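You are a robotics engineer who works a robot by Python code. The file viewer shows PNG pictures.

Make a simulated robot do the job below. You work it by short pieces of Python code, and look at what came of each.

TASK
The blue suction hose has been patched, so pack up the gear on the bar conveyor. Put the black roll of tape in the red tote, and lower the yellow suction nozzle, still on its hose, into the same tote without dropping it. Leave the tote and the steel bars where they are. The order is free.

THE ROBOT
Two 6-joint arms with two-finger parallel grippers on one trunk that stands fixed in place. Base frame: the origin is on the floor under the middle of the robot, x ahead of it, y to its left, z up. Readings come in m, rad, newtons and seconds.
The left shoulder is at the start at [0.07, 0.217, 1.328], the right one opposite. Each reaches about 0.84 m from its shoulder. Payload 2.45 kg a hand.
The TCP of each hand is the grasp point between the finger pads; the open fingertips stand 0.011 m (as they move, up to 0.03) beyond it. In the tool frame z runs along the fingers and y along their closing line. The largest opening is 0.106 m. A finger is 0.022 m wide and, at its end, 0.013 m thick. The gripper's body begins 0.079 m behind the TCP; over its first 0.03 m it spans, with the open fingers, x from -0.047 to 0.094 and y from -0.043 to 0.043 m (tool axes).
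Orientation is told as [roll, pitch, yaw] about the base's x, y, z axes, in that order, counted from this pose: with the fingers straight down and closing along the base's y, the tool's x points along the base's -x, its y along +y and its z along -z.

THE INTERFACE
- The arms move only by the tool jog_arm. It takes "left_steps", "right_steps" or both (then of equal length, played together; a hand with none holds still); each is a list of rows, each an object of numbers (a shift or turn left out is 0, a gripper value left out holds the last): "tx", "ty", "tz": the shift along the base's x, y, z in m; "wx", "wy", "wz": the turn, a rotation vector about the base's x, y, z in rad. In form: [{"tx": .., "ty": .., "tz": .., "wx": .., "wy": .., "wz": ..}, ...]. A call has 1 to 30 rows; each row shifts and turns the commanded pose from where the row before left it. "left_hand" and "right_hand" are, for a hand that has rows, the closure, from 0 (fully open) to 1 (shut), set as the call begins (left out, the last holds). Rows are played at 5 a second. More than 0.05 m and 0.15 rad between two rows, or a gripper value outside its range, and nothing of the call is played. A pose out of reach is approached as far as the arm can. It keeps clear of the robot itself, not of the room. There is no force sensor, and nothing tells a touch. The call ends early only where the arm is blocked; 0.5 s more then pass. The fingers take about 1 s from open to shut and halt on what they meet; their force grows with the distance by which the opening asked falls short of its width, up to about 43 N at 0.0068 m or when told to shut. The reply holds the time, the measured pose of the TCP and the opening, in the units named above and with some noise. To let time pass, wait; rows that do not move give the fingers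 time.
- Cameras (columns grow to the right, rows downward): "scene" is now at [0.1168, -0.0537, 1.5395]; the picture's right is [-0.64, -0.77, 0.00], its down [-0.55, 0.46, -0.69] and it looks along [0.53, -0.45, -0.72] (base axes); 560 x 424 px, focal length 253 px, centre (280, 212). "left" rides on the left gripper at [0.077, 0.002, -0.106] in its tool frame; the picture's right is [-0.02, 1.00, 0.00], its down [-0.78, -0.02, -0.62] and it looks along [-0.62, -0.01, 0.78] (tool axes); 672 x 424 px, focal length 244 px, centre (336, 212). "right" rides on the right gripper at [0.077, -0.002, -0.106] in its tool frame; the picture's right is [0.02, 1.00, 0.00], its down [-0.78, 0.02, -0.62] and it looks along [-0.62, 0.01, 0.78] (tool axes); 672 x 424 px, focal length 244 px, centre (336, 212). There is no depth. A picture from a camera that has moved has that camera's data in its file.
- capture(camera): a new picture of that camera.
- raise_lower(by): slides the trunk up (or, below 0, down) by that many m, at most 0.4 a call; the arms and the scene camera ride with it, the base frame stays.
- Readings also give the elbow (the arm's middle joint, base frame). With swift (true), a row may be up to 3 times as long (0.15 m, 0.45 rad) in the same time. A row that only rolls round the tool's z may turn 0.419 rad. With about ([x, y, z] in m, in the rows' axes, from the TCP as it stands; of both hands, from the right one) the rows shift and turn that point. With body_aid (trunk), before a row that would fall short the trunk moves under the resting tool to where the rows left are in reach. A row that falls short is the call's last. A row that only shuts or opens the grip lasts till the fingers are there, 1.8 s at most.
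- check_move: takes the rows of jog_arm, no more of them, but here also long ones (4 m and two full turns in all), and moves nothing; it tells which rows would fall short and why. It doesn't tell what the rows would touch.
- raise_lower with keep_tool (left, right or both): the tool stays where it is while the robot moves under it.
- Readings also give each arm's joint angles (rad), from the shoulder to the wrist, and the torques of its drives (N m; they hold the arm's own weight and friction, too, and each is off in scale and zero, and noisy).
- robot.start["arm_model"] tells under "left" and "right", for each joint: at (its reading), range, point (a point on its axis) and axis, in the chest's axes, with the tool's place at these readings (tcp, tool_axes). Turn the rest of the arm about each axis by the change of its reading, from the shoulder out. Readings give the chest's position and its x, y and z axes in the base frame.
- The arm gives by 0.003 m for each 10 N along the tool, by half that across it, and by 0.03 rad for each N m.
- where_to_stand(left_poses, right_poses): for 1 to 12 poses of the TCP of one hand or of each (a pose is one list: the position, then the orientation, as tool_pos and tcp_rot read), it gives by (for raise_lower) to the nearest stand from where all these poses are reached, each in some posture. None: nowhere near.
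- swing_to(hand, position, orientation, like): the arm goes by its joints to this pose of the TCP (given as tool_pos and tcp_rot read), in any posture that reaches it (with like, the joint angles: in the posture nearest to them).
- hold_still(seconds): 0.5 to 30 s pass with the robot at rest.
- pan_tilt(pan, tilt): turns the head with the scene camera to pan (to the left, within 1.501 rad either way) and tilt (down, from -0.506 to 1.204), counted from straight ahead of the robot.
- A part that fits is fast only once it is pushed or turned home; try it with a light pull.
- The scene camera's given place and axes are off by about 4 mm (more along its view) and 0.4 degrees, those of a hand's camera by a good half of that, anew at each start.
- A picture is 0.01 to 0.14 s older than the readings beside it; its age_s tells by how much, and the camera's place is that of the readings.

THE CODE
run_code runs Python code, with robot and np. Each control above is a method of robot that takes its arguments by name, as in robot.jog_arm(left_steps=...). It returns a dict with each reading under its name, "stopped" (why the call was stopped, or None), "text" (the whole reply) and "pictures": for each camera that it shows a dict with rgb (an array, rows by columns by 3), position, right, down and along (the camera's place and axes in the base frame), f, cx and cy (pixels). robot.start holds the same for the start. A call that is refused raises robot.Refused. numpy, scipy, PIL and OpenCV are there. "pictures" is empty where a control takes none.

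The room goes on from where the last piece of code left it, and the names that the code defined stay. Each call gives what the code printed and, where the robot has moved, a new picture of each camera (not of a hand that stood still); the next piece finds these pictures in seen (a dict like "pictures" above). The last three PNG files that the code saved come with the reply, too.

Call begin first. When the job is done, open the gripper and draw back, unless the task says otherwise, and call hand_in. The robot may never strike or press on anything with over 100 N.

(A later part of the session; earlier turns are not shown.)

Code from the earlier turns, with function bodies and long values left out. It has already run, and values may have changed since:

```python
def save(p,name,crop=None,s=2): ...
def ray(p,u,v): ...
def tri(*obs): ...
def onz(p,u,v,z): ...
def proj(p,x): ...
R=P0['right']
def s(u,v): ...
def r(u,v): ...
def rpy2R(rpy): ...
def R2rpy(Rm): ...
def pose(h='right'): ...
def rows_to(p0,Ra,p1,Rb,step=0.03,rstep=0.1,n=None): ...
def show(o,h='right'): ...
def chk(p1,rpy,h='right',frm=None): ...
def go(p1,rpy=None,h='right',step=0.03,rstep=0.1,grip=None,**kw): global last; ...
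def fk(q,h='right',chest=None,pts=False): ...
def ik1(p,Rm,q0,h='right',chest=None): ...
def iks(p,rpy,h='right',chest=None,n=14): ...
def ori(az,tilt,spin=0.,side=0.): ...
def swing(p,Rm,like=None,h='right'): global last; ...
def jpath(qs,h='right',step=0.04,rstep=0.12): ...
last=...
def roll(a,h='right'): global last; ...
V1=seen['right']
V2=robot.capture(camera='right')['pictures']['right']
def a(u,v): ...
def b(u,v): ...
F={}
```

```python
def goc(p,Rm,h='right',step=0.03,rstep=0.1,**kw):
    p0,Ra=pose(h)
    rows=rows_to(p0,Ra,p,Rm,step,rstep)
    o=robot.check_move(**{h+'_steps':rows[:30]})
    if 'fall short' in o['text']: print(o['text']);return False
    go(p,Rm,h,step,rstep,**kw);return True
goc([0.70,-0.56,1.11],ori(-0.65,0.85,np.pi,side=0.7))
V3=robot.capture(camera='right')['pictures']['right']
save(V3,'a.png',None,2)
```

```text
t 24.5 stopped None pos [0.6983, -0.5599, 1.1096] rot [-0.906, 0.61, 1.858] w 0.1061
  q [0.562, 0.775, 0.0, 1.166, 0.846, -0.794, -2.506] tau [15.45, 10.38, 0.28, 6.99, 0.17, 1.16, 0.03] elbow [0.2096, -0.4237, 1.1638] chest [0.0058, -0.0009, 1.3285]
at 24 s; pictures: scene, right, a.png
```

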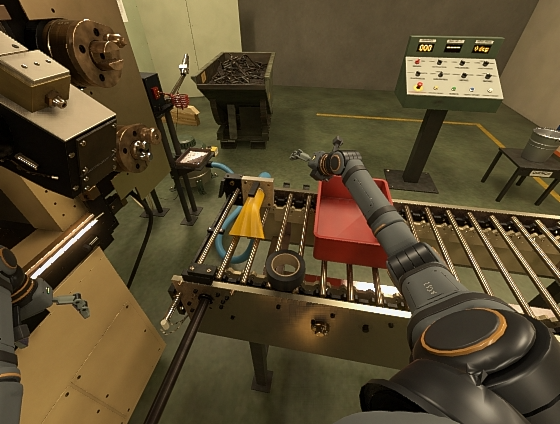

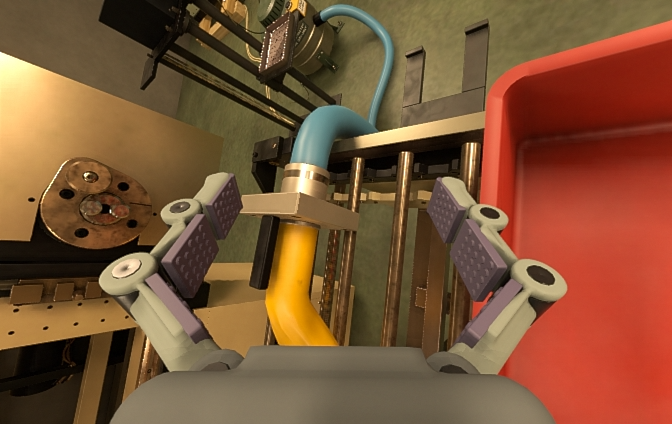

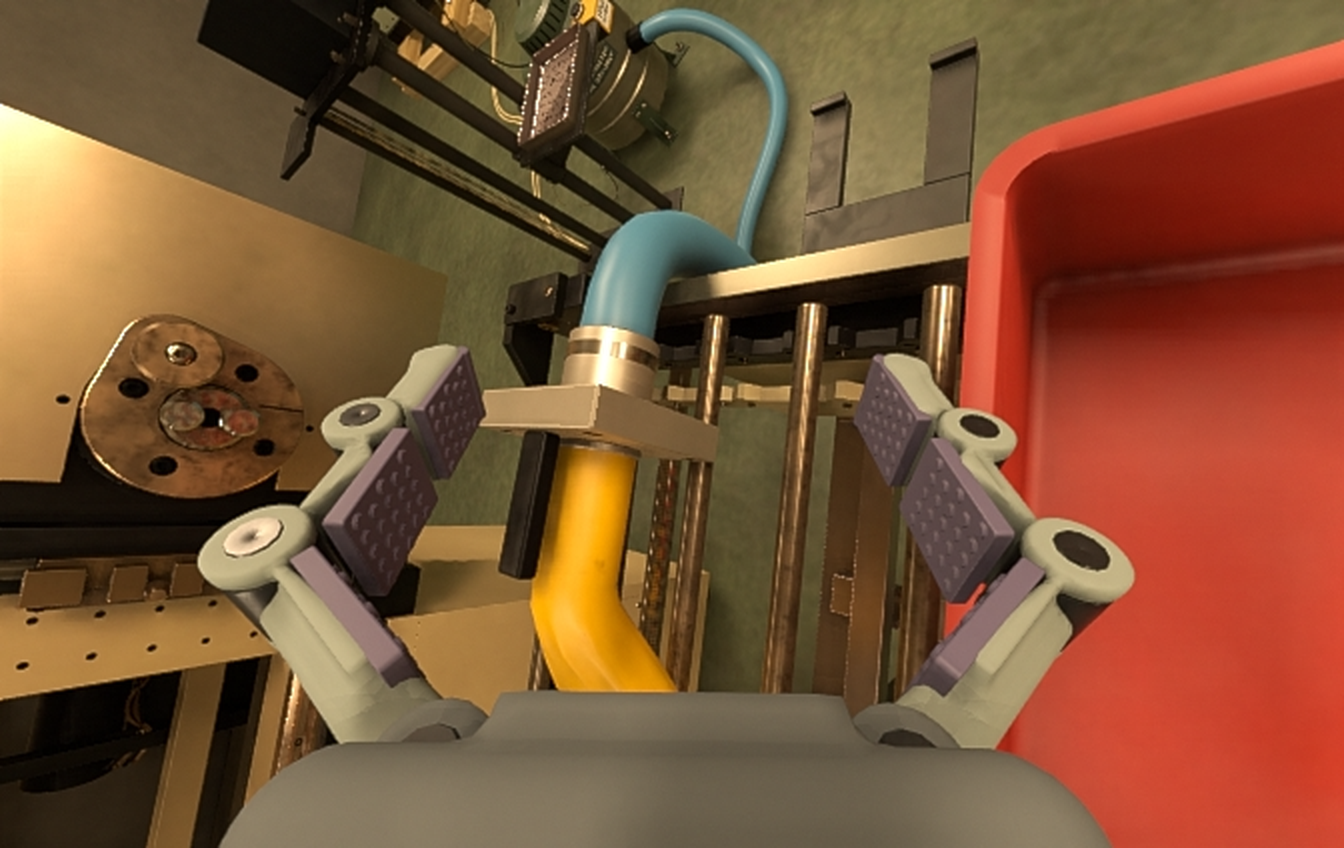

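```python
goc([0.64,-0.68,1.20],ori(-0.77,0.9,np.pi))
V4=robot.capture(camera='right')['pictures']['right']
save(V4,'a.png',None,2)
goc([0.50,-0.52,1.20],ori(-0.77,0.85,np.pi))
V5=robot.capture(camera='right')['pictures']['right']
save(V5,'b.png',None,2)
```

```text
t 26.6 stopped None pos [0.6413, -0.6795, 1.1993] rot [-0.008, 0.898, 2.366] w 0.1061
  q [0.85, 0.812, 0.0, 1.082, 0.253, -1.189, -2.775] tau [15.36, 8.19, 0.24, 7.64, -0.51, 1.15, 0.08] elbow [0.2457, -0.4349, 1.2127] chest [0.0058, -0.0014, 1.3285]
right hand would fall short: row 6, 7, 8 (row 6: the arm can't take that pose from this posture; short by 0.003 m and 0.0 rad; the last pose is in reach with the trunk moved by -0.15 m; with body_aid the robot looks for a place from which the rows are in reach)
at 27 s; pictures: scene, right, a.png, b.png
```

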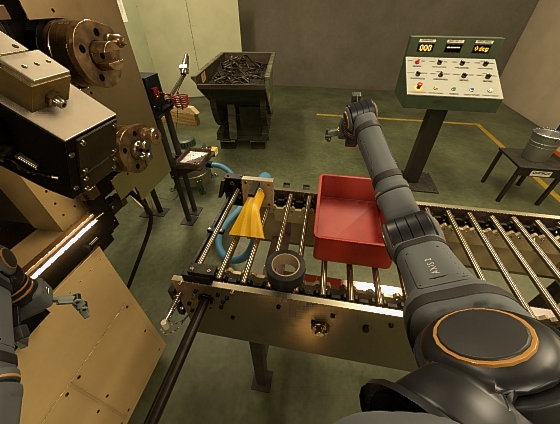

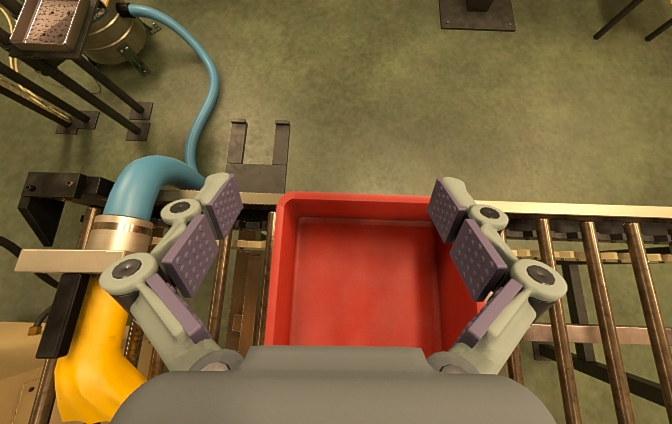

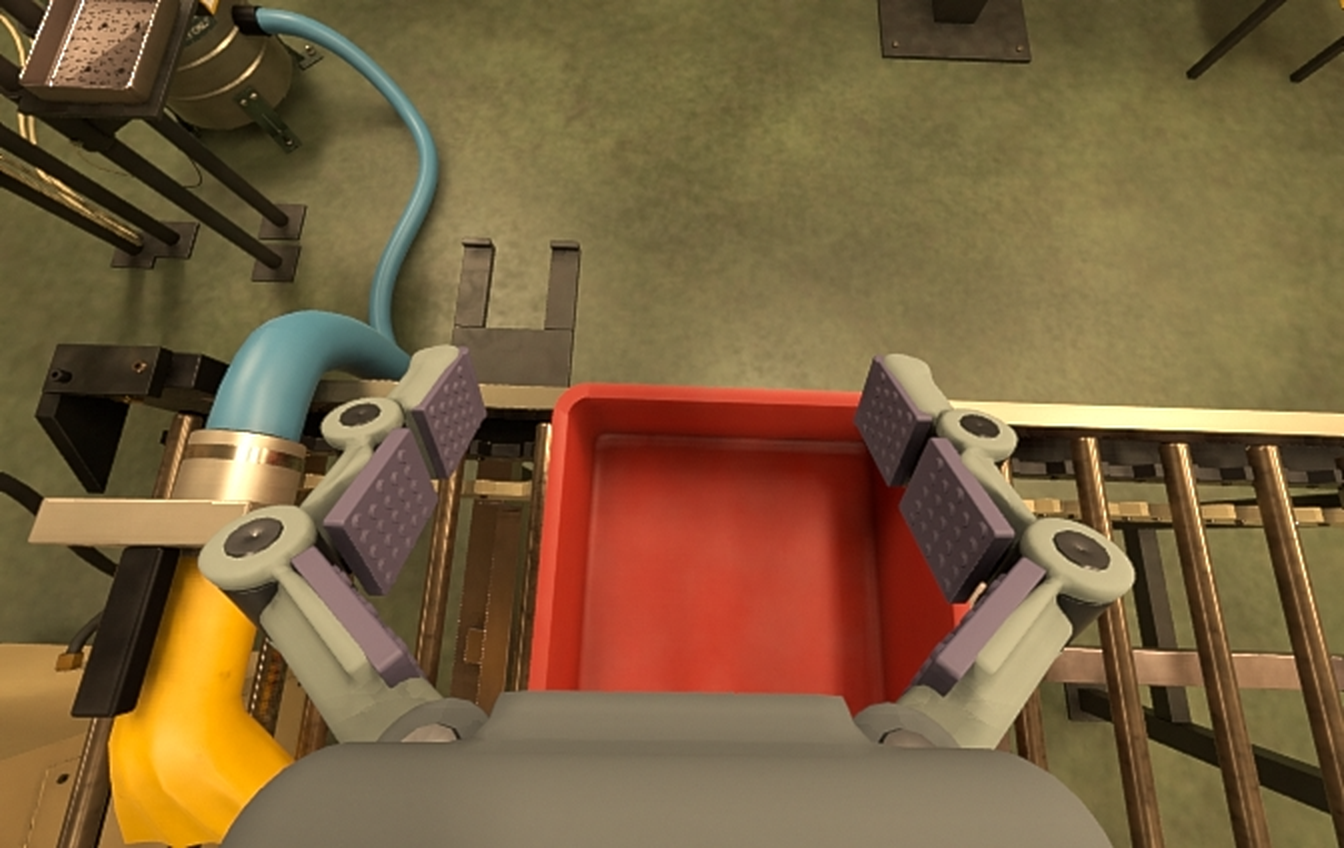

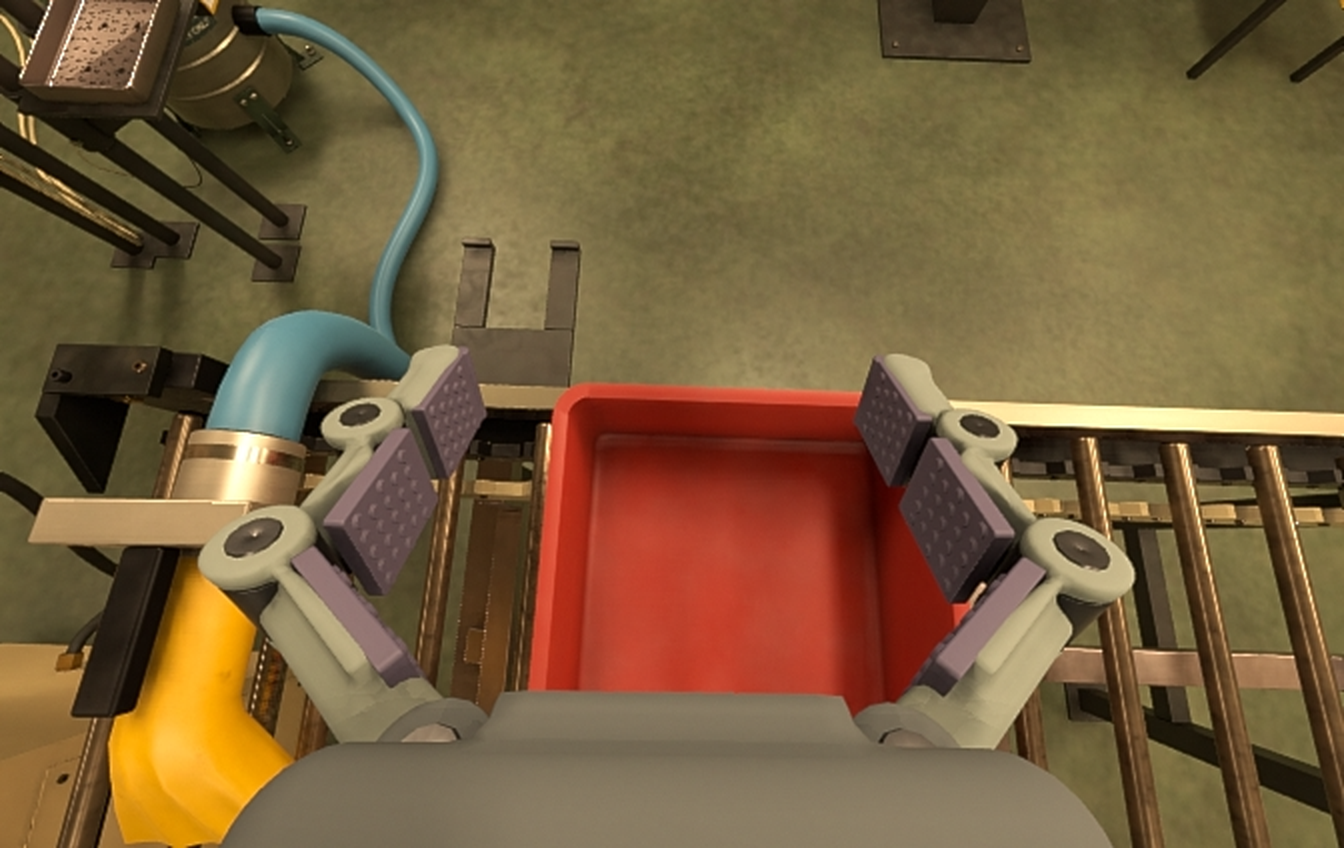

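```python
goc([0.52,-0.56,1.13],ori(-0.77,0.75,np.pi))
V5=robot.capture(camera='right')['pictures']['right']
save(V5,'a.png',None,2)
goc([0.50,-0.36,1.12],ori(-0.77,0.68,np.pi))
V6=robot.capture(camera='right')['pictures']['right']
save(V6,'b.png',None,2)
```

```text
right hand would fall short: row 7 (row 7: the arm can't take that pose from this posture; short by 0.008 m and 0.0 rad; the last pose is in reach with the trunk moved by 0.05 m; with body_aid the robot looks for a place from which the rows are in reach)
t 29.7 stopped None pos [0.4982, -0.3618, 1.1217] rot [0.002, 0.684, 2.374] w 0.1061
  q [0.264, 0.382, 0.0, 2.213, -0.093, -1.97, -2.435] tau [11.56, 4.07, 0.27, 5.56, -0.55, 0.63, 0.08] elbow [0.1718, -0.3282, 1.0676] chest [0.0036, -0.001, 1.3267]
at 30 s; pictures: scene, right, a.png, b.png
```

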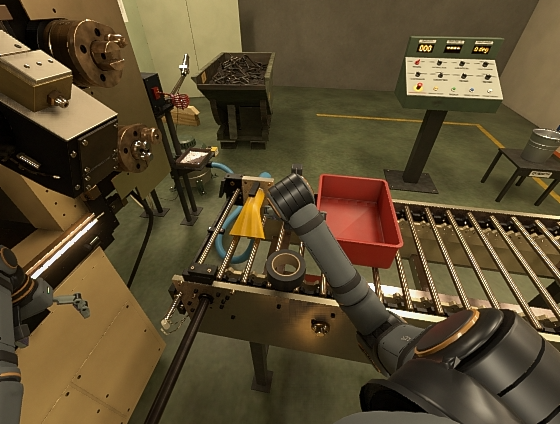

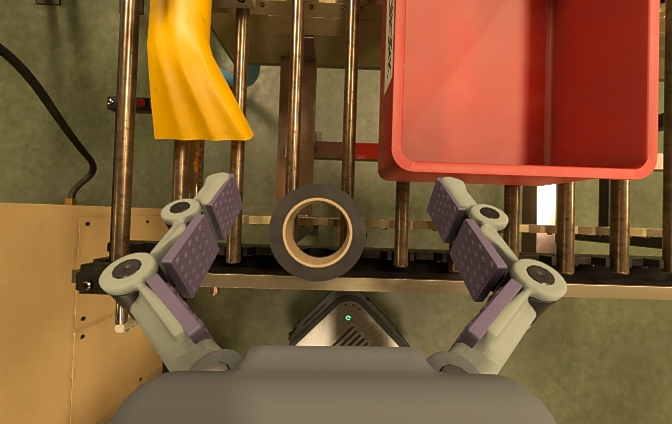

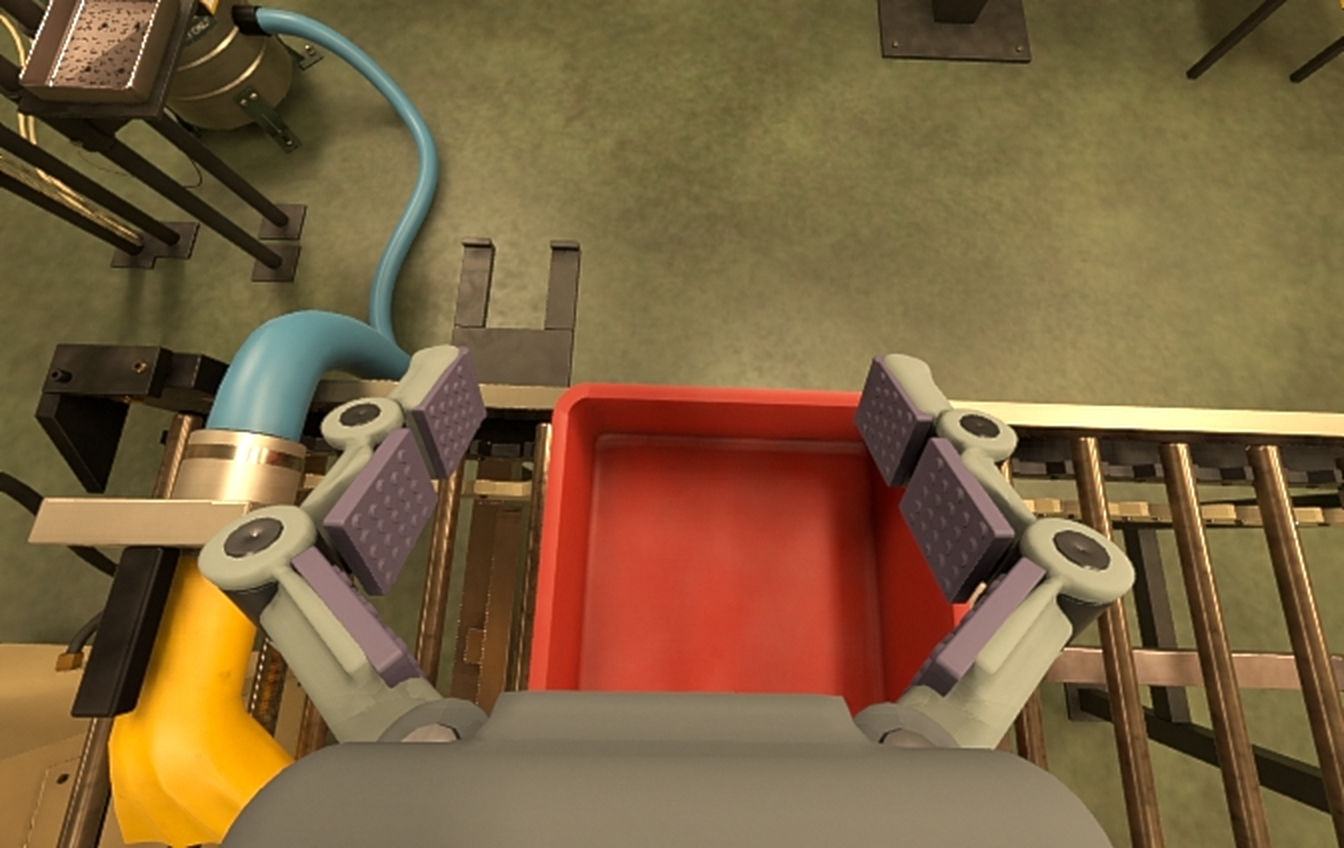

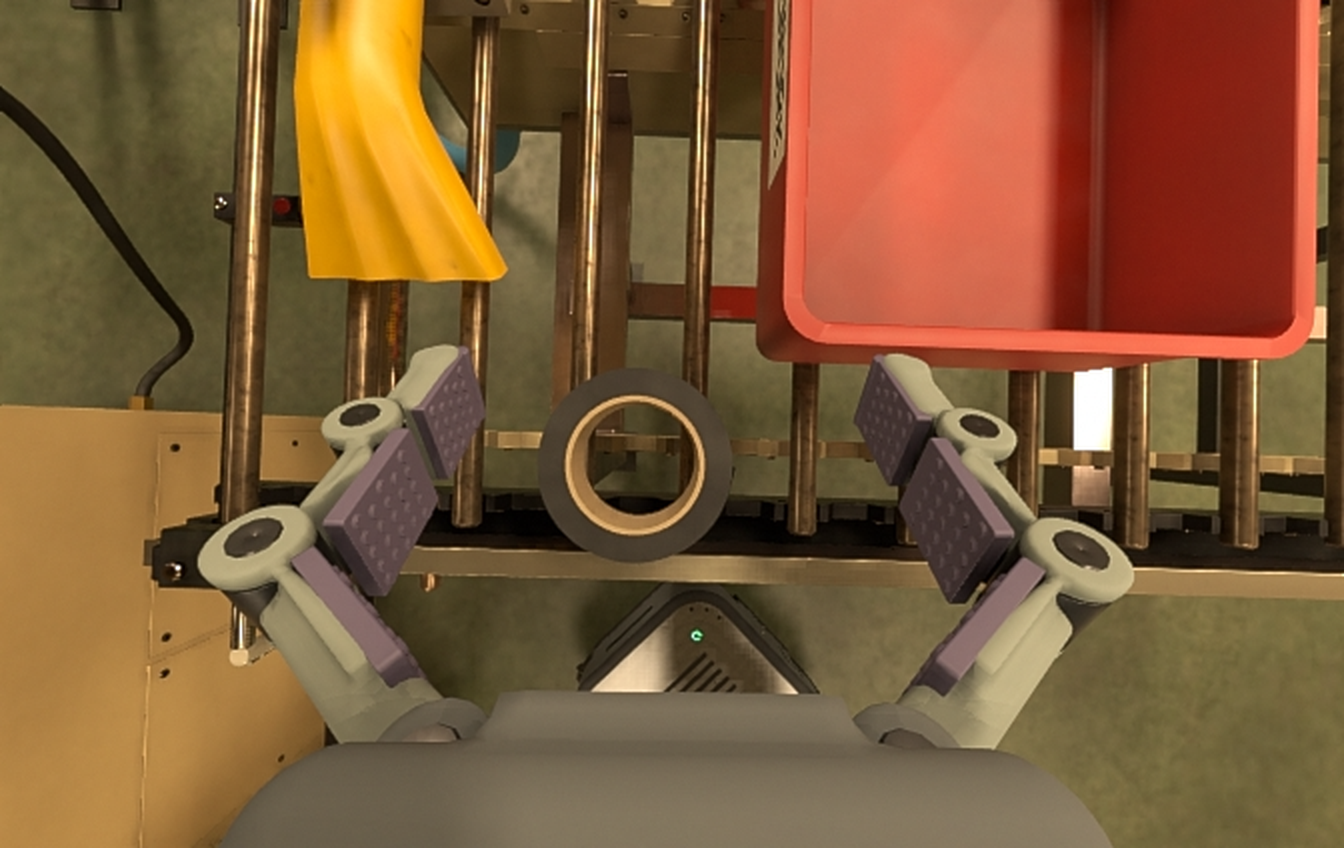

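```python
AZ=-0.77
U=np.array([np.cos(AZ),np.sin(AZ),0]);Vv=np.array([-np.sin(AZ),np.cos(AZ),0])
def uv(x):
    x=np.array(x);return np.array([x@U,x@Vv,x[2]]).round(4)
def W(u,v,z): return U*u+Vv*v+np.array([0,0,z])
def T(*o):
    x,e=tri(*o);return uv(x),x,e
print('tape c',T((V6,635.5/2,465/2),r(642,303)))
print('tape c with scene',T((V6,635.5/2,465/2),s(552,503)))
print('tote NL outer',T((V6,795/2,332/2),r(441,362),(V1,520,355)))
print('tote NR outer',T((V6,1303/2,347/2),(R,192,82)))
print('tote FL outer',T((V4,563/2,393/2),(V2,519,129),(V1,523,65),(V3,997/2,163/2)))
print('tote FL floor',T((V4,597/2,436/2),(V2,524,176),(V3,1035/2,288/2)))
print('fork1',T((V4,477/2,241/2),a(636,130),(V3,828/2,97/2)))
print('fork2',T((V4,565/2,243/2),a(815,155),(V3,952/2,45/2)))
print('fork base R',T((V4,575/2,331/2),b(763,420),(V3,970/2,174/2)))
print('handle end R top',T((V4,114/2,715/2),b(346,936),a(440,712),(V3,516/2,576/2)))
print('handle end R bot',T((V4,134/2,712/2),(V3,532/2,578/2)))
print('plate back R top',T((V3,598/2,386/2),b(561,576),a(649,367)))
print('plate front R top',T((V3,595/2,430/2),b(556,648),a(643,438)))
print('plate front R bot',T((V3,713/2,462/2),b(524,745),a(588,622)))
print('noz R',T((V6,507/2,276/2),a(541,1097)))
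print('noz L',T((V6,310/2,277/2),a(205,1048)))
print('vac port',T((V4,255/2,19/2),(V3,643/2,33/2),s(220,124)))
for z in [0.97,0.975,0.98]:
    print(z,[uv(onz(V6,x/2,y/2,z)) for x,y in [(538,465),(732,465),(635,368),(635,562),(565,465),(706,465),(571,465),(700,465)]])
```

```text
tape c (array([0.5805, 0.1071, 0.9583]), array([ 0.4913, -0.3272,  0.9583]), [0.0007, 0.0007])
tape c with scene (array([0.5808, 0.1092, 0.9581]), array([ 0.493 , -0.3259,  0.9581]), [0.0026, 0.0026])
tote NL outer (array([0.6479, 0.0305, 1.0327]), array([ 0.4864, -0.4291,  1.0327]), [0.0006, 0.003, 0.0027])
tote NR outer (array([ 0.6494, -0.2149,  1.0263]), array([ 0.3166, -0.6063,  1.0263]), [0.0024, 0.0024])
tote FL outer (array([0.9899, 0.0241, 1.0244]), array([ 0.7274, -0.6718,  1.0244]), [0.0022, 0.0015, 0.0014, 0.0024])
tote FL floor (array([0.9536, 0.0069, 1.0044]), array([ 0.6894, -0.6589,  1.0044]), [0.0126, 0.0106, 0.0055])
fork1 (array([1.2484, 0.1917, 0.8   ]), array([ 1.0297, -0.7314,  0.8   ]), [0.0021, 0.0022, 0.0023])
fork2 (array([1.2459, 0.0854, 0.8019]), array([ 0.9539, -0.806 ,  0.8019]), [0.0012, 0.0015, 0.0015])
fork base R (array([1.1394, 0.0706, 0.7844]), array([ 0.8671, -0.7425,  0.7844]), [0.0007, 0.0019, 0.0014])
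handle end R top (array([0.804 , 0.2482, 1.0359]), array([ 0.75  , -0.3815,  1.0359]), [0.0013, 0.0016, 0.0017, 0.002])
handle end R bot (array([0.8019, 0.254 , 1.0208]), array([ 0.7525, -0.3759,  1.0208]), [0.0004, 0.0004])
plate back R top (array([0.9173, 0.2006, 1.0337]), array([ 0.7982, -0.4946,  1.0337]), [0.0007, 0.0013, 0.0015])
plate front R top (array([0.894 , 0.1995, 1.0333]), array([ 0.7807, -0.4791,  1.0333]), [0.0013, 0.0008, 0.0014])
plate front R bot (array([0.8854, 0.1994, 0.9199]), array([ 0.7744, -0.4732,  0.9199]), [0.0002, 0.0013, 0.0011])
noz R (array([0.6984, 0.195 , 0.9361]), array([ 0.6371, -0.3462,  0.9361]), [0.0026, 0.0026])
noz L (array([0.6973, 0.3195, 0.9357]), array([ 0.723 , -0.256 ,  0.9357]), [0.0004, 0.0004])
vac port (array([2.3888, 1.1987, 0.168 ]), array([ 2.5494, -0.8023,  0.168 ]), [0.0081, 0.0074, 0.0045])
0.97 [array([0.581 , 0.1622, 0.97  ]), array([0.5827, 0.0501, 0.97  ]), array([0.638 , 0.1073, 0.97  ]), array([0.526 , 0.1053, 0.97  ]), array([0.5812, 0.1466, 0.97  ]), array([0.5825, 0.0652, 0.97  ]), array([0.5813, 0.1432, 0.97  ]), array([0.5825, 0.0687, 0.97  ])]
0.975 [array([0.5813, 0.1608, 0.975 ]), array([0.5832, 0.0508, 0.975 ]), array([0.6374, 0.107 , 0.975 ]), array([0.5273, 0.105 , 0.975 ]), array([0.5816, 0.1456, 0.975 ]), array([0.5829, 0.0656, 0.975 ]), array([0.5817, 0.1422, 0.975 ]), array([0.5829, 0.069 , 0.975 ])]
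0.98 [array([0.5817, 0.1596, 0.98  ]), array([0.5834, 0.0515, 0.98  ]), array([0.6368, 0.1067, 0.98  ]), array([0.5286, 0.1047, 0.98  ]), array([0.582 , 0.1446, 0.98  ]), array([0.5832, 0.0661, 0.98  ]), array([0.582 , 0.1413, 0.98  ]), array([0.5832, 0.0694, 0.98  ])]
at 30 s; pictures: none, as the robot has not moved
```

```python
qn=np.array(last['right_joint angles'])
def ikq(p,Rm,chest=None,q0=None):
    q,e=ik1(np.array(p),Rm,qn if q0 is None else q0,chest=chest);return q.round(2),round(e,4)
for nm,p,t in [('pre',(0.581,0.155,1.02),0),('pre',(0.581,0.155,1.02),0.2),('grasp',(0.581,0.155,0.955),0),('grasp',(0.581,0.155,0.955),0.15),('lift',(0.60,0.155,1.10),0.55),('mid',(0.72,0.0,1.10),0.55),('over',(0.795,-0.097,1.10),0.45),('place',(0.795,-0.097,0.96),0),('place',(0.795,-0.097,0.96),0.15),('place',(0.795,-0.097,0.96),0.25)]:
    print(nm,p,t,ikq(W(*p),ori(AZ,t,np.pi)))
for ch in [1.327,1.25,1.2]:
  for t in [0.9,1.0,1.13,1.25]:
    print(ch,t,ikq(W(0.855,0.259,1.033),ori(AZ,t,np.pi),ch),ikq(W(0.84,0.259,1.18),ori(AZ,t,np.pi),ch),ikq(W(0.83,-0.045,1.04),ori(AZ,t,np.pi),ch))
```

```text
pre (0.581, 0.155, 1.02) 0 (array([ 0.46,  0.29,  0.  ,  1.61,  0.31, -2.01, -2.35]), np.float64(0.0318))
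pre (0.581, 0.155, 1.02) 0.2 (array([ 0.4 ,  0.19,  0.  ,  1.78,  0.05, -2.01, -2.41]), np.float64(0.0085))
grasp (0.581, 0.155, 0.955) 0 (array([ 0.42,  0.23,  0.  ,  1.54,  0.23, -1.96, -2.38]), np.float64(0.0))
grasp (0.581, 0.155, 0.955) 0.15 (array([ 0.34,  0.18,  0.  ,  1.66,  0.08, -1.89, -2.39]), np.float64(0.0))
lift (0.6, 0.155, 1.1) 0.55 (array([ 0.42,  0.06,  0.  ,  1.98, -0.34, -1.96, -2.59]), np.float64(0.0))
mid (0.72, 0.0, 1.1) 0.55 (array([ 0.22,  1.05,  0.  ,  1.85,  0.65, -1.6 , -2.21]), np.float64(0.0))
over (0.795, -0.097, 1.1) 0.45 (array([ 0.24,  1.24,  0.  ,  1.46,  0.94, -1.42, -2.48]), np.float64(0.0))
place (0.795, -0.097, 0.96) 0 (array([ 0.85,  0.76,  0.  ,  0.55,  0.47, -1.56, -3.  ]), np.float64(0.0002))
place (0.795, -0.097, 0.96) 0.15 (array([ 0.56,  0.84,  0.  ,  0.92,  0.64, -1.5 , -2.84]), np.float64(0.0))
place (0.795, -0.097, 0.96) 0.25 (array([ 0.41,  0.89,  0.  ,  1.08,  0.7 , -1.42, -2.75]), np.float64(0.0))
1.327 0.9 (array([ 1.21,  0.12,  0.  ,  0.19, -0.71, -0.76, -2.11]), np.float64(0.0049)) (array([ 1.14,  0.12,  0.  ,  0.78, -0.5 , -1.21, -2.46]), np.float64(0.0)) (array([ 0.13,  0.94,  0.  ,  1.53,  0.28, -1.04, -2.25]), np.float64(0.0))
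1.327 1.0 (array([ 1.18,  0.11,  0.  ,  0.19, -0.87, -0.71, -1.97]), np.float64(0.0005)) (array([ 1.06,  0.1 ,  0.  ,  0.88, -0.58, -1.15, -2.43]), np.float64(0.0)) (array([ 0.07,  0.94,  0.  ,  1.56,  0.15, -0.96, -2.14]), np.float64(0.0))
1.327 1.13 (array([ 1.05,  0.09,  0.  ,  0.36, -1.03, -0.71, -1.86]), np.float64(0.0)) (array([ 0.98,  0.09,  0.  ,  0.96, -0.69, -1.06, -2.36]), np.float64(0.0)) (array([ 0.01,  0.91,  0.  ,  1.58, -0.06, -0.88, -2.  ]), np.float64(0.0))
1.327 1.25 (array([ 1.04,  0.08,  0.  ,  0.3 , -1.3 , -0.67, -1.61]), np.float64(0.0)) (array([ 0.91,  0.08,  0.  ,  0.99, -0.82, -0.97, -2.28]), np.float64(0.0)) (array([-0.02,  0.87,  0.  ,  1.57, -0.28, -0.81, -1.86]), np.float64(0.0))
1.25 0.9 (array([ 1.15,  0.13,  0.  ,  0.54, -0.55, -1.01, -2.34]), np.float64(0.0)) (array([ 1.29,  0.12,  0.  ,  0.74, -0.5 , -1.3 , -2.52]), np.float64(0.0)) (array([ 0.19,  1.09,  0.  ,  1.62,  0.43, -1.17, -2.25]), np.float64(0.0))
1.25 1.0 (array([ 1.06,  0.12,  0.  ,  0.66, -0.64, -0.97, -2.29]), np.float64(0.0)) (array([ 1.2 ,  0.1 ,  0.  ,  0.87, -0.56, -1.25, -2.51]), np.float64(0.0)) (array([ 0.1 ,  1.12,  0.  ,  1.67,  0.33, -1.08, -2.13]), np.float64(0.0))
1.25 1.13 (array([ 0.98,  0.1 ,  0.  ,  0.73, -0.78, -0.89, -2.19]), np.float64(0.0)) (array([ 1.1 ,  0.09,  0.  ,  0.97, -0.65, -1.17, -2.47]), np.float64(0.0)) (array([ 0.01,  1.13,  0.  ,  1.7 ,  0.15, -1.  , -1.97]), np.float64(0.0))
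1.25 1.25 (array([ 0.92,  0.09,  0.  ,  0.75, -0.95, -0.82, -2.06]), np.float64(0.0)) (array([ 1.03,  0.08,  0.  ,  1.04, -0.75, -1.07, -2.42]), np.float64(0.0)) (array([-0.04,  1.1 ,  0.  ,  1.71, -0.06, -0.95, -1.85]), np.float64(0.0))
1.2 0.9 (array([ 1.19,  0.13,  0.  ,  0.62, -0.52, -1.1 , -2.41]), np.float64(0.0)) (array([ 1.42,  0.11,  0.  ,  0.65, -0.51, -1.33, -2.55]), np.float64(0.0)) (array([ 0.27,  1.15,  0.  ,  1.65,  0.5 , -1.25, -2.29]), np.float64(0.0))
1.2 1.0 (array([ 1.1 ,  0.12,  0.  ,  0.74, -0.59, -1.06, -2.38]), np.float64(0.0)) (array([ 1.32,  0.1 ,  0.  ,  0.8 , -0.56, -1.29, -2.54]), np.float64(0.0)) (array([ 0.16,  1.21,  0.  ,  1.7 ,  0.43, -1.15, -2.15]), np.float64(0.0))
1.2 1.13 (array([ 1.01,  0.1 ,  0.  ,  0.83, -0.72, -0.98, -2.3 ]), np.float64(0.0)) (array([ 1.21,  0.09,  0.  ,  0.94, -0.64, -1.22, -2.52]), np.float64(0.0)) (array([ 0.03,  1.27,  0.  ,  1.75,  0.28, -1.06, -1.96]), np.float64(0.0))
1.2 1.25 (array([ 0.95,  0.09,  0.  ,  0.87, -0.85, -0.9 , -2.2 ]), np.float64(0.0)) (array([ 1.12,  0.08,  0.  ,  1.02, -0.72, -1.13, -2.48]), np.float64(0.0)) (array([-0.04,  1.27,  0.  ,  1.77,  0.09, -1.01, -1.8 ]), np.float64(0.0))
at 30 s; pictures: none, as the robot has not moved
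```

```python
def path(wps,step=0.025,rstep=0.08,grip=None,h='right',check=True):
    global last
    p0,Ra=pose(h);rows=[]
    for p,Rm in wps:
        rows+=rows_to(p0,Ra,p,Rm,step,rstep);p0,Ra=np.array(p),Rm
    if check:
        o=robot.check_move(**{h+'_steps':rows[:30]})
        if 'fall short' in o['text']: print(o['text']);return False
    for i in range(0,len(rows),30):
        a_={h+'_steps':rows[i:i+30]}
        if grip is not None: a_[h+'_hand']=grip
        last=robot.jog_arm(**a_)
        if last['stopped']: print(last['text']);break
    show(last,h);print('  uvz',uv(last[h+'_tool_pos']))
    return not last['stopped']
def cap(c='right'): return robot.capture(camera=c)['pictures'][c]
path([(W(0.575,0.155,1.025),ori(AZ,0.36,np.pi))],grip=0.5)
V7=cap();save(V7,'a.png',(186,100,486,400),3.5)
```

```text
t 31.8 stopped None pos [0.519, -0.2867, 1.0241] rot [0.002, 0.364, 2.367] w 0.0533
  q [0.307, 0.075, 0.0, 1.927, -0.192, -1.96, -2.478] tau [13.09, 1.07, 0.36, 6.92, -0.29, 0.42, 0.07] elbow [0.1911, -0.2373, 1.0534] chest [0.0038, -0.0008, 1.3272]
  uvz [0.5722 0.1555 1.0241]
at 32 s; pictures: scene, right, a.png
```

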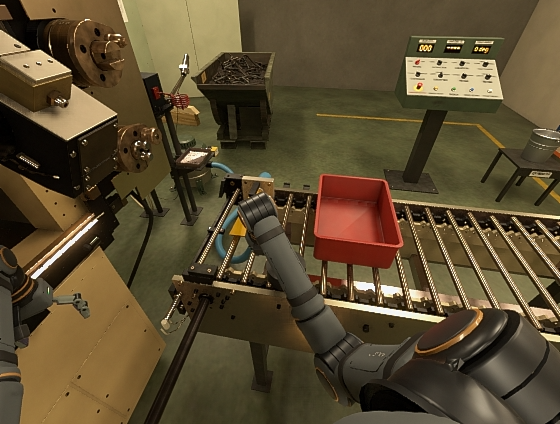

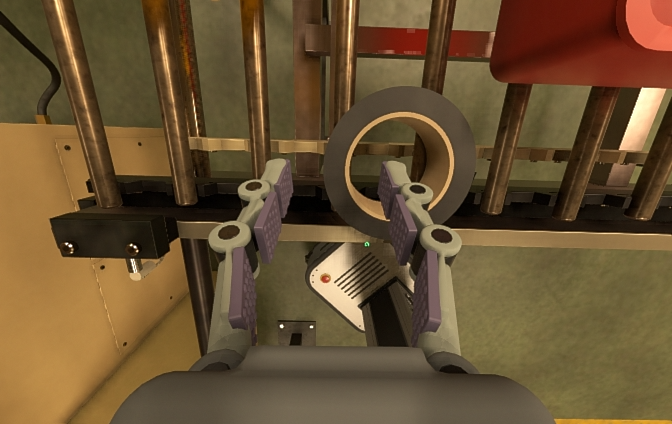

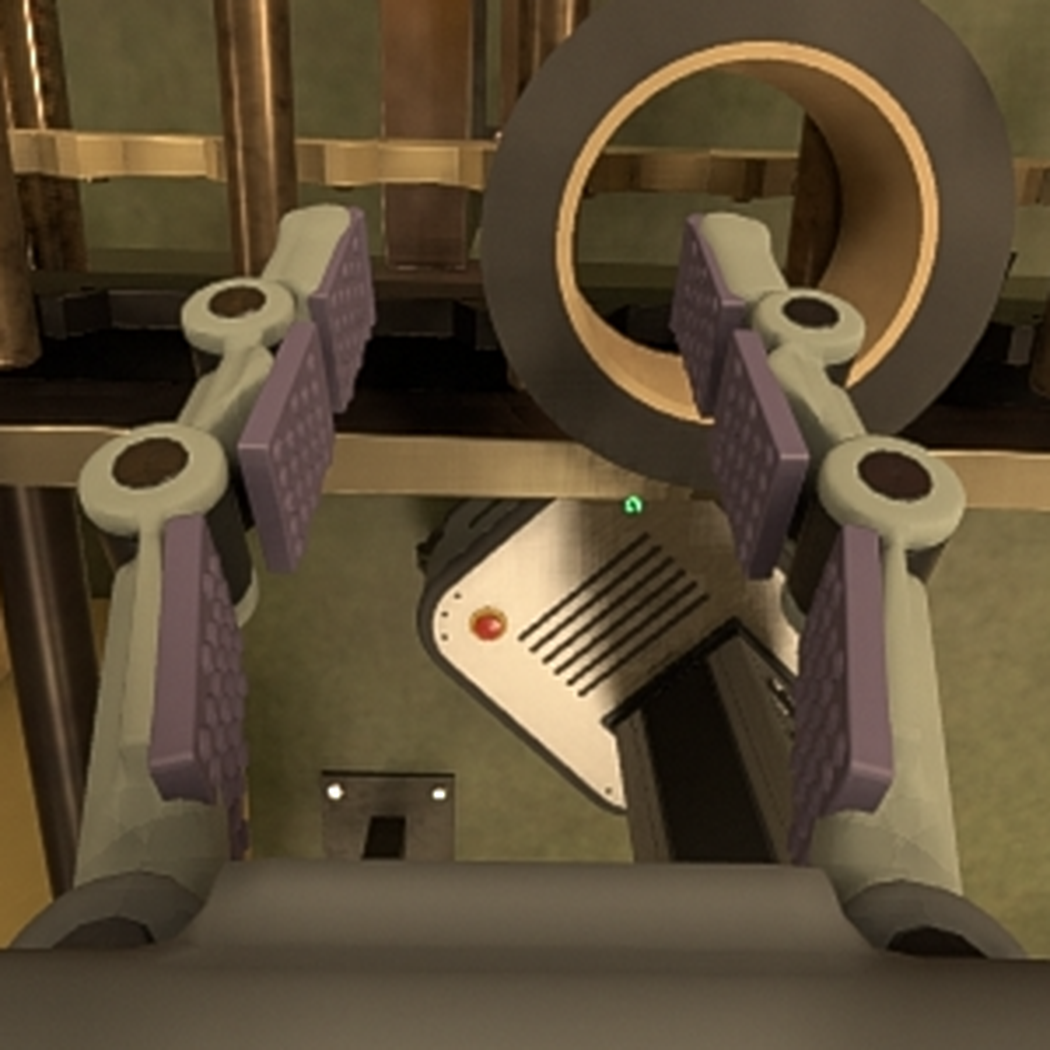

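```python
def c7(u,v): return (186+u/3.5,100+v/3.5)
pts7=[c7(*x) for x in [(556,235),(938,215),(765,41),(690,421),(600,125),(890,100),(590,345),(885,345)]]
pts6=[(x/2,y/2) for x,y in [(565,465),(706,465),(635,395),(635,535)]]
def circ(P):
    P=np.array(P)[:,:2];A=np.c_[2*P,np.ones(len(P))];x=np.linalg.lstsq(A,(P**2).sum(1),rcond=None)[0]
    return x[:2].round(4),round(float(np.sqrt(x[2]+x[:2]@x[:2])),4)
for z in [0.955,0.96,0.965,0.97,0.975]:
    print(z,circ([uv(onz(V7,*p,z)) for p in pts7]),circ([uv(onz(V6,*p,z)) for p in pts6]),uv(onz(V7,324,165,z)))
print('bar end',T((V7,492,214),(V6,401,267)),T((V7,187,205),(V6,233,263)))
# fingertip geometry in tool frame
p,Rm=pose()
for nm,(x,y),yy in [('tipL',c7(360,208),None),('padL base',c7(327,297),None)]:
    o,d=ray(V7,x,y);ot=Rm.T@(o-p);dt=Rm.T@d
    t=(0.011-ot[0])/dt[0];print(nm,(ot+t*dt).round(4))
```

```text
0.955 (array([0.5813, 0.1039]), 0.0431) (array([0.5809, 0.1068]), 0.0427) [0.5843 0.1639 0.955 ]
0.96 (array([0.5821, 0.1052]), 0.042) (array([0.5813, 0.1064]), 0.042) [0.585  0.1637 0.96  ]
0.965 (array([0.5827, 0.1066]), 0.0409) (array([0.5816, 0.1061]), 0.0413) [0.5855 0.1635 0.965 ]
0.97 (array([0.5834, 0.1079]), 0.0398) (array([0.5819, 0.1059]), 0.0406) [0.5861 0.1634 0.97  ]
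0.975 (array([0.5841, 0.1093]), 0.0387) (array([0.5823, 0.1056]), 0.0399) [0.5867 0.1632 0.975 ]
bar end (array([ 0.5319, -0.0074,  0.9137]), array([ 0.3767, -0.3756,  0.9137]), [0.0003, 0.0003]) (array([0.6106, 0.1114, 1.2142]), array([ 0.5159, -0.3451,  1.2142]), [0.0169, 0.0169])
tipL [ 0.011  -0.0281  0.0287]
padL base [ 0.011  -0.0285  0.0001]
at 32 s; pictures: none, as the robot has not moved
```

```python
def grip(c,h='right',n=1):
    global last
    last=robot.jog_arm(**{h+'_steps':[{}]*n,h+'_hand':c});show(last,h)
ok=path([(W(0.577,0.154,0.995),ori(AZ,0.22,np.pi)),(W(0.579,0.154,0.96),ori(AZ,0.2,np.pi))],step=0.015)
save(cap(),'a.png',(186,50,536,350),3)
```

```text
t 33.3 stopped None pos [0.524, -0.2926, 0.9601] rot [-0.005, 0.194, 2.371] w 0.0533
  q [0.311, 0.171, 0.0, 1.726, 0.038, -1.887, -2.398] tau [13.06, 2.1, 0.25, 7.48, -0.3, 0.3, 0.06] elbow [0.186, -0.2687, 1.0596] chest [0.0037, -0.0009, 1.3272]
  uvz [0.5799 0.1547 0.9601]
at 33 s; pictures: scene, right, a.png
```

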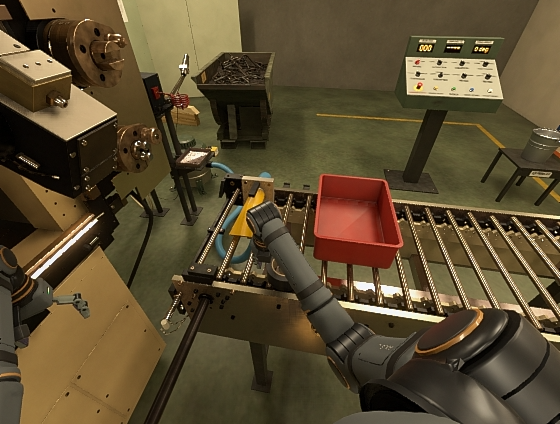

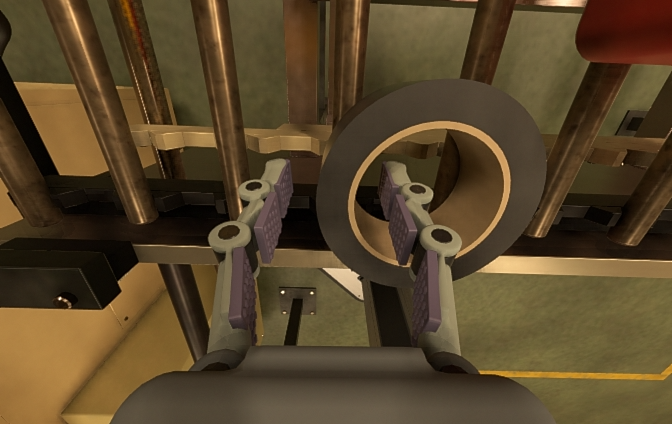

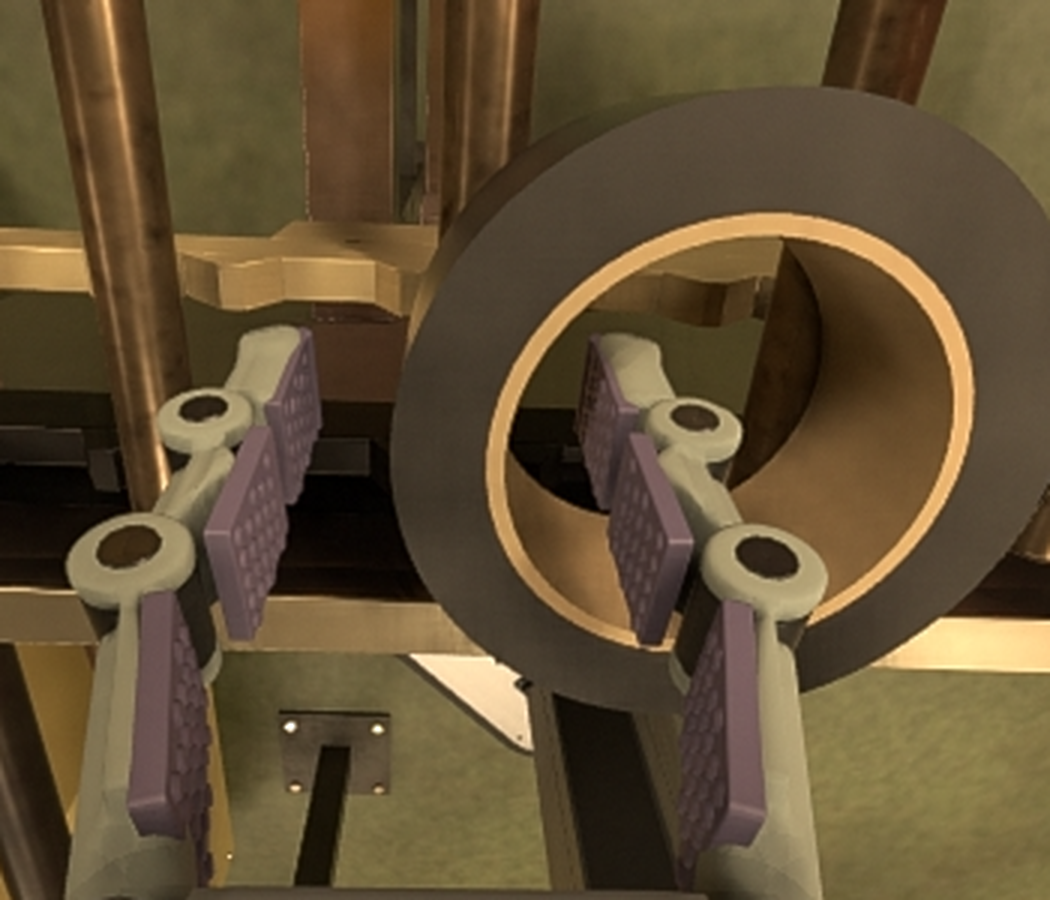

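```python
grip(0.75);grip(1.0)
G0=cap();Pg=pose()
ok=path([(W(0.575,0.154,1.0),ori(AZ,0.26,np.pi))],step=0.015)
```

```text
t 34.0 stopped None pos [0.5237, -0.2929, 0.96] rot [-0.005, 0.193, 2.371] w 0.0262
  q [0.311, 0.173, 0.0, 1.726, 0.044, -1.887, -2.396] tau [13.3, 1.86, 0.32, 7.44, -0.28, 0.22, 0.05] elbow [0.1896, -0.2697, 1.0581] chest [0.0038, -0.0009, 1.3272]
t 35.0 stopped None pos [0.524, -0.2924, 0.9598] rot [-0.008, 0.193, 2.37] w 0.0213
  q [0.311, 0.175, 0.0, 1.724, 0.047, -1.887, -2.396] tau [13.09, 2.51, 0.31, 7.75, -0.33, 0.28, 0.01] elbow [0.1896, -0.2697, 1.0581] chest [0.0037, -0.0009, 1.3272]
t 36.1 stopped None pos [0.5218, -0.2891, 1.0005] rot [0.005, 0.261, 2.375] w 0.0213
  q [0.328, 0.138, 0.0, 1.833, -0.049, -1.969, -2.429] tau [14.5, 1.27, 0.17, 7.64, -0.5, 0.25, 0.01] elbow [0.195, -0.2571, 1.0579] chest [0.0042, -0.0009, 1.3272]
  uvz [0.5759 0.1557 1.0005]
at 36 s; pictures: scene, right
```

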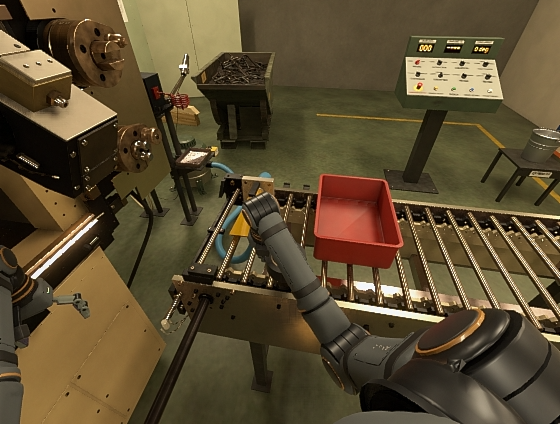

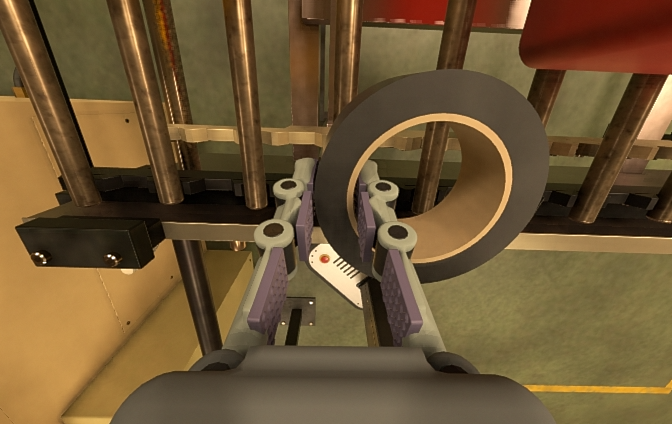

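```python
ok=path([(W(0.59,0.154,1.125),ori(AZ,0.66,np.pi)),(W(0.75,0.10,1.125),ori(AZ,0.6,np.pi)),(W(0.81,-0.06,1.115),ori(AZ,0.5,np.pi))])
V8=cap();save(V8,'a.png',None,2)
```

```text
t 41.2 stopped None pos [0.5388, -0.6087, 1.115] rot [0.004, 0.502, 2.373] w 0.0213
  q [0.421, 1.061, 0.0, 1.461, 0.716, -1.527, -2.525] tau [12.9, 13.22, 0.17, 5.29, -0.68, 0.67, -0.02] elbow [0.1575, -0.475, 1.2058] chest [0.0047, -0.003, 1.3269]
  uvz [ 0.8105 -0.0619  1.115 ]
at 41 s; pictures: scene, right, a.png
```

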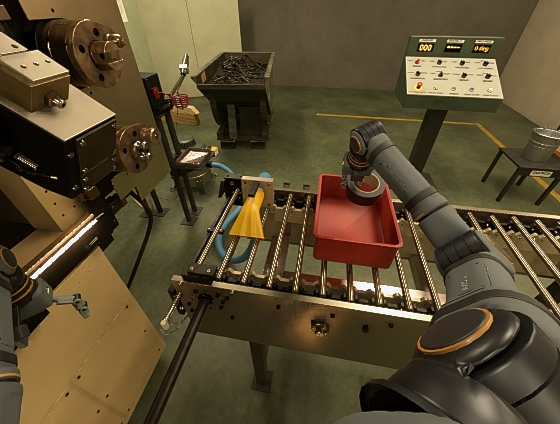

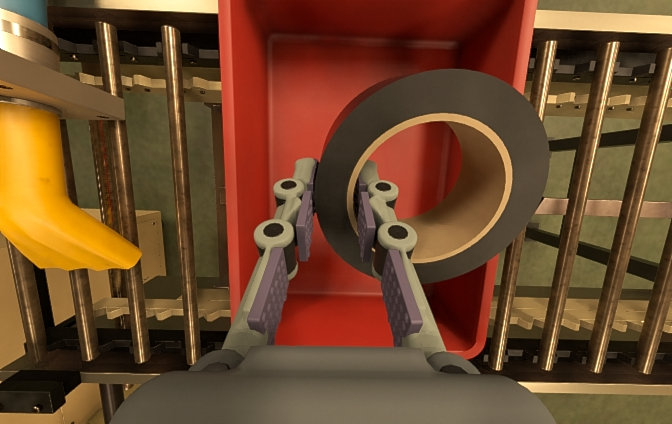

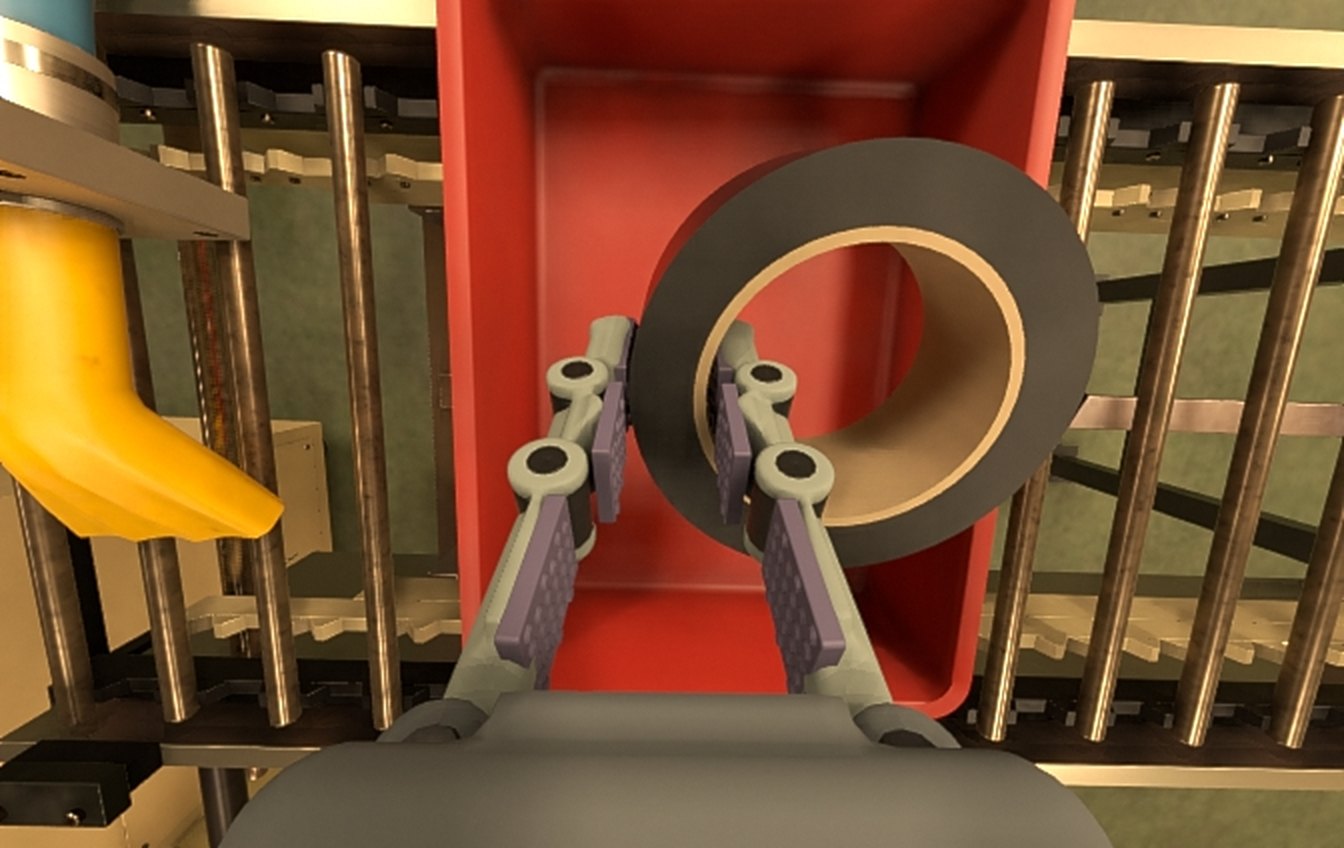

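```python
def h(P,x,y): return (P,x/2,y/2)
print('floor FL',T(h(V8,537,70),h(V4,597,436)))
print('floor FR',T(h(V8,918,85),h(V4,872,445)), )
print('rim NR',T(h(V8,962,708),h(V6,1303,347)))
for z in [0.92]:
    print('floor',[uv(onz(V8,x/2,y/2,z)) for x,y in [(537,70),(918,85),(537,320),(890,380),(660,589),(858,595)]])
    print('floor V6',[uv(onz(V6,x/2,y/2,z)) for x,y in [(1100,10),(1093,320)]])
for z in [1.028]:
    print('rim',[uv(onz(V8,x/2,y/2,z)) for x,y in [(437,0),(460,0),(460,600),(477,600),(1075,0),(1050,0),(990,560),(973,560),(910,716),(910,702)]])
    print('rim V6',[uv(onz(V6,x/2,y/2,z)) for x,y in [(783,280),(803,280),(790,0),(811,0),(1296,300),(1314,300),(1298,0),(1318,0),(1000,327),(1000,348)]])
    print('rim V4',[uv(onz(V4,x/2,y/2,z)) for x,y in [(700,387),(700,402),(530,680),(548,680)]])
print('nozzle tip',T(h(V8,281,512),h(V6,507,272)),T(h(V8,82,536),h(V6,310,277)))
print('plate',T(h(V8,248,241),(V3,713/2,462/2)),T(h(V8,246,198),(V3,718/2,427/2)))
```

```text
floor FL (array([0.9825, 0.0168, 0.9273]), array([ 0.717 , -0.6719,  0.9273]), [0.0007, 0.0007])
floor FR (array([ 0.9772, -0.2081,  0.9335]), array([ 0.5567, -0.8297,  0.9335]), [0.0016, 0.0016])
rim NR (array([ 0.6468, -0.2144,  1.0263]), array([ 0.3151, -0.6042,  1.0263]), [0.001, 0.001])
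floor [array([0.9862, 0.018 , 0.92  ]), array([ 0.9836, -0.2127,  0.92  ]), array([0.8394, 0.0222, 0.92  ]), array([ 0.8044, -0.2123,  0.92  ]), array([ 0.6521, -0.0604,  0.92  ]), array([ 0.649 , -0.2036,  0.92  ])]
floor V6 [array([ 0.9008, -0.2095,  0.92  ]), array([ 0.6837, -0.2061,  0.92  ])]
rim [array([0.9572, 0.0297, 1.028 ]), array([0.9574, 0.0208, 1.028 ]), array([0.7037, 0.0346, 1.028 ]), array([0.7037, 0.0266, 1.028 ]), array([ 0.9637, -0.222 ,  1.028 ]), array([ 0.9635, -0.212 ,  1.028 ]), array([ 0.727 , -0.2183,  1.028 ]), array([ 0.7269, -0.2102,  1.028 ]), array([ 0.6426, -0.1883,  1.028 ]), array([ 0.6505, -0.1875,  1.028 ])]
rim V6 [array([0.673 , 0.0358, 1.028 ]), array([0.6732, 0.0265, 1.028 ]), array([0.8043, 0.0345, 1.028 ]), array([0.8045, 0.0246, 1.028 ]), array([ 0.6689, -0.207 ,  1.028 ]), array([ 0.6691, -0.2157,  1.028 ]), array([ 0.8118, -0.2077,  1.028 ]), array([ 0.8121, -0.2174,  1.028 ]), array([ 0.6532, -0.0661,  1.028 ]), array([ 0.6434, -0.0662,  1.028 ])]
rim V4 [array([ 0.9947, -0.0616,  1.028 ]), array([ 0.9847, -0.0616,  1.028 ]), array([0.8221, 0.0331, 1.028 ]), array([0.8222, 0.0231, 1.028 ])]
nozzle tip (array([0.7074, 0.1982, 0.9235]), array([ 0.6458, -0.3502,  0.9235]), [0.0007, 0.0007]) (array([0.6957, 0.3166, 0.9394]), array([ 0.7198, -0.257 ,  0.9394]), [0.0005, 0.0005])
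plate (array([0.8846, 0.1978, 0.9234]), array([ 0.7727, -0.4738,  0.9234]), [0.0011, 0.0011]) (array([0.9096, 0.1957, 0.9239]), array([ 0.7892, -0.4927,  0.9239]), [0.0009, 0.0009])
at 41 s; pictures: none, as the robot has not moved
```

```python
ok=path([(W(0.775,-0.088,1.06),ori(AZ,0.3,np.pi)),(W(0.773,-0.094,0.99),ori(AZ,0.195,np.pi))],step=0.02)
V9=cap();save(V9,'a.png',None,2)
```

```text
t 43.3 stopped None pos [0.489, -0.606, 0.9896] rot [-0.003, 0.194, 2.372] w 0.0213
  q [0.326, 0.983, 0.0, 1.239, 0.831, -1.524, -2.653] tau [11.73, 14.39, 0.36, 5.81, -0.41, 0.21, 0.05] elbow [0.1493, -0.464, 1.1828] chest [0.0048, -0.003, 1.3269]
  uvz [ 0.7729 -0.0946  0.9896]
at 43 s; pictures: scene, right, a.png
```

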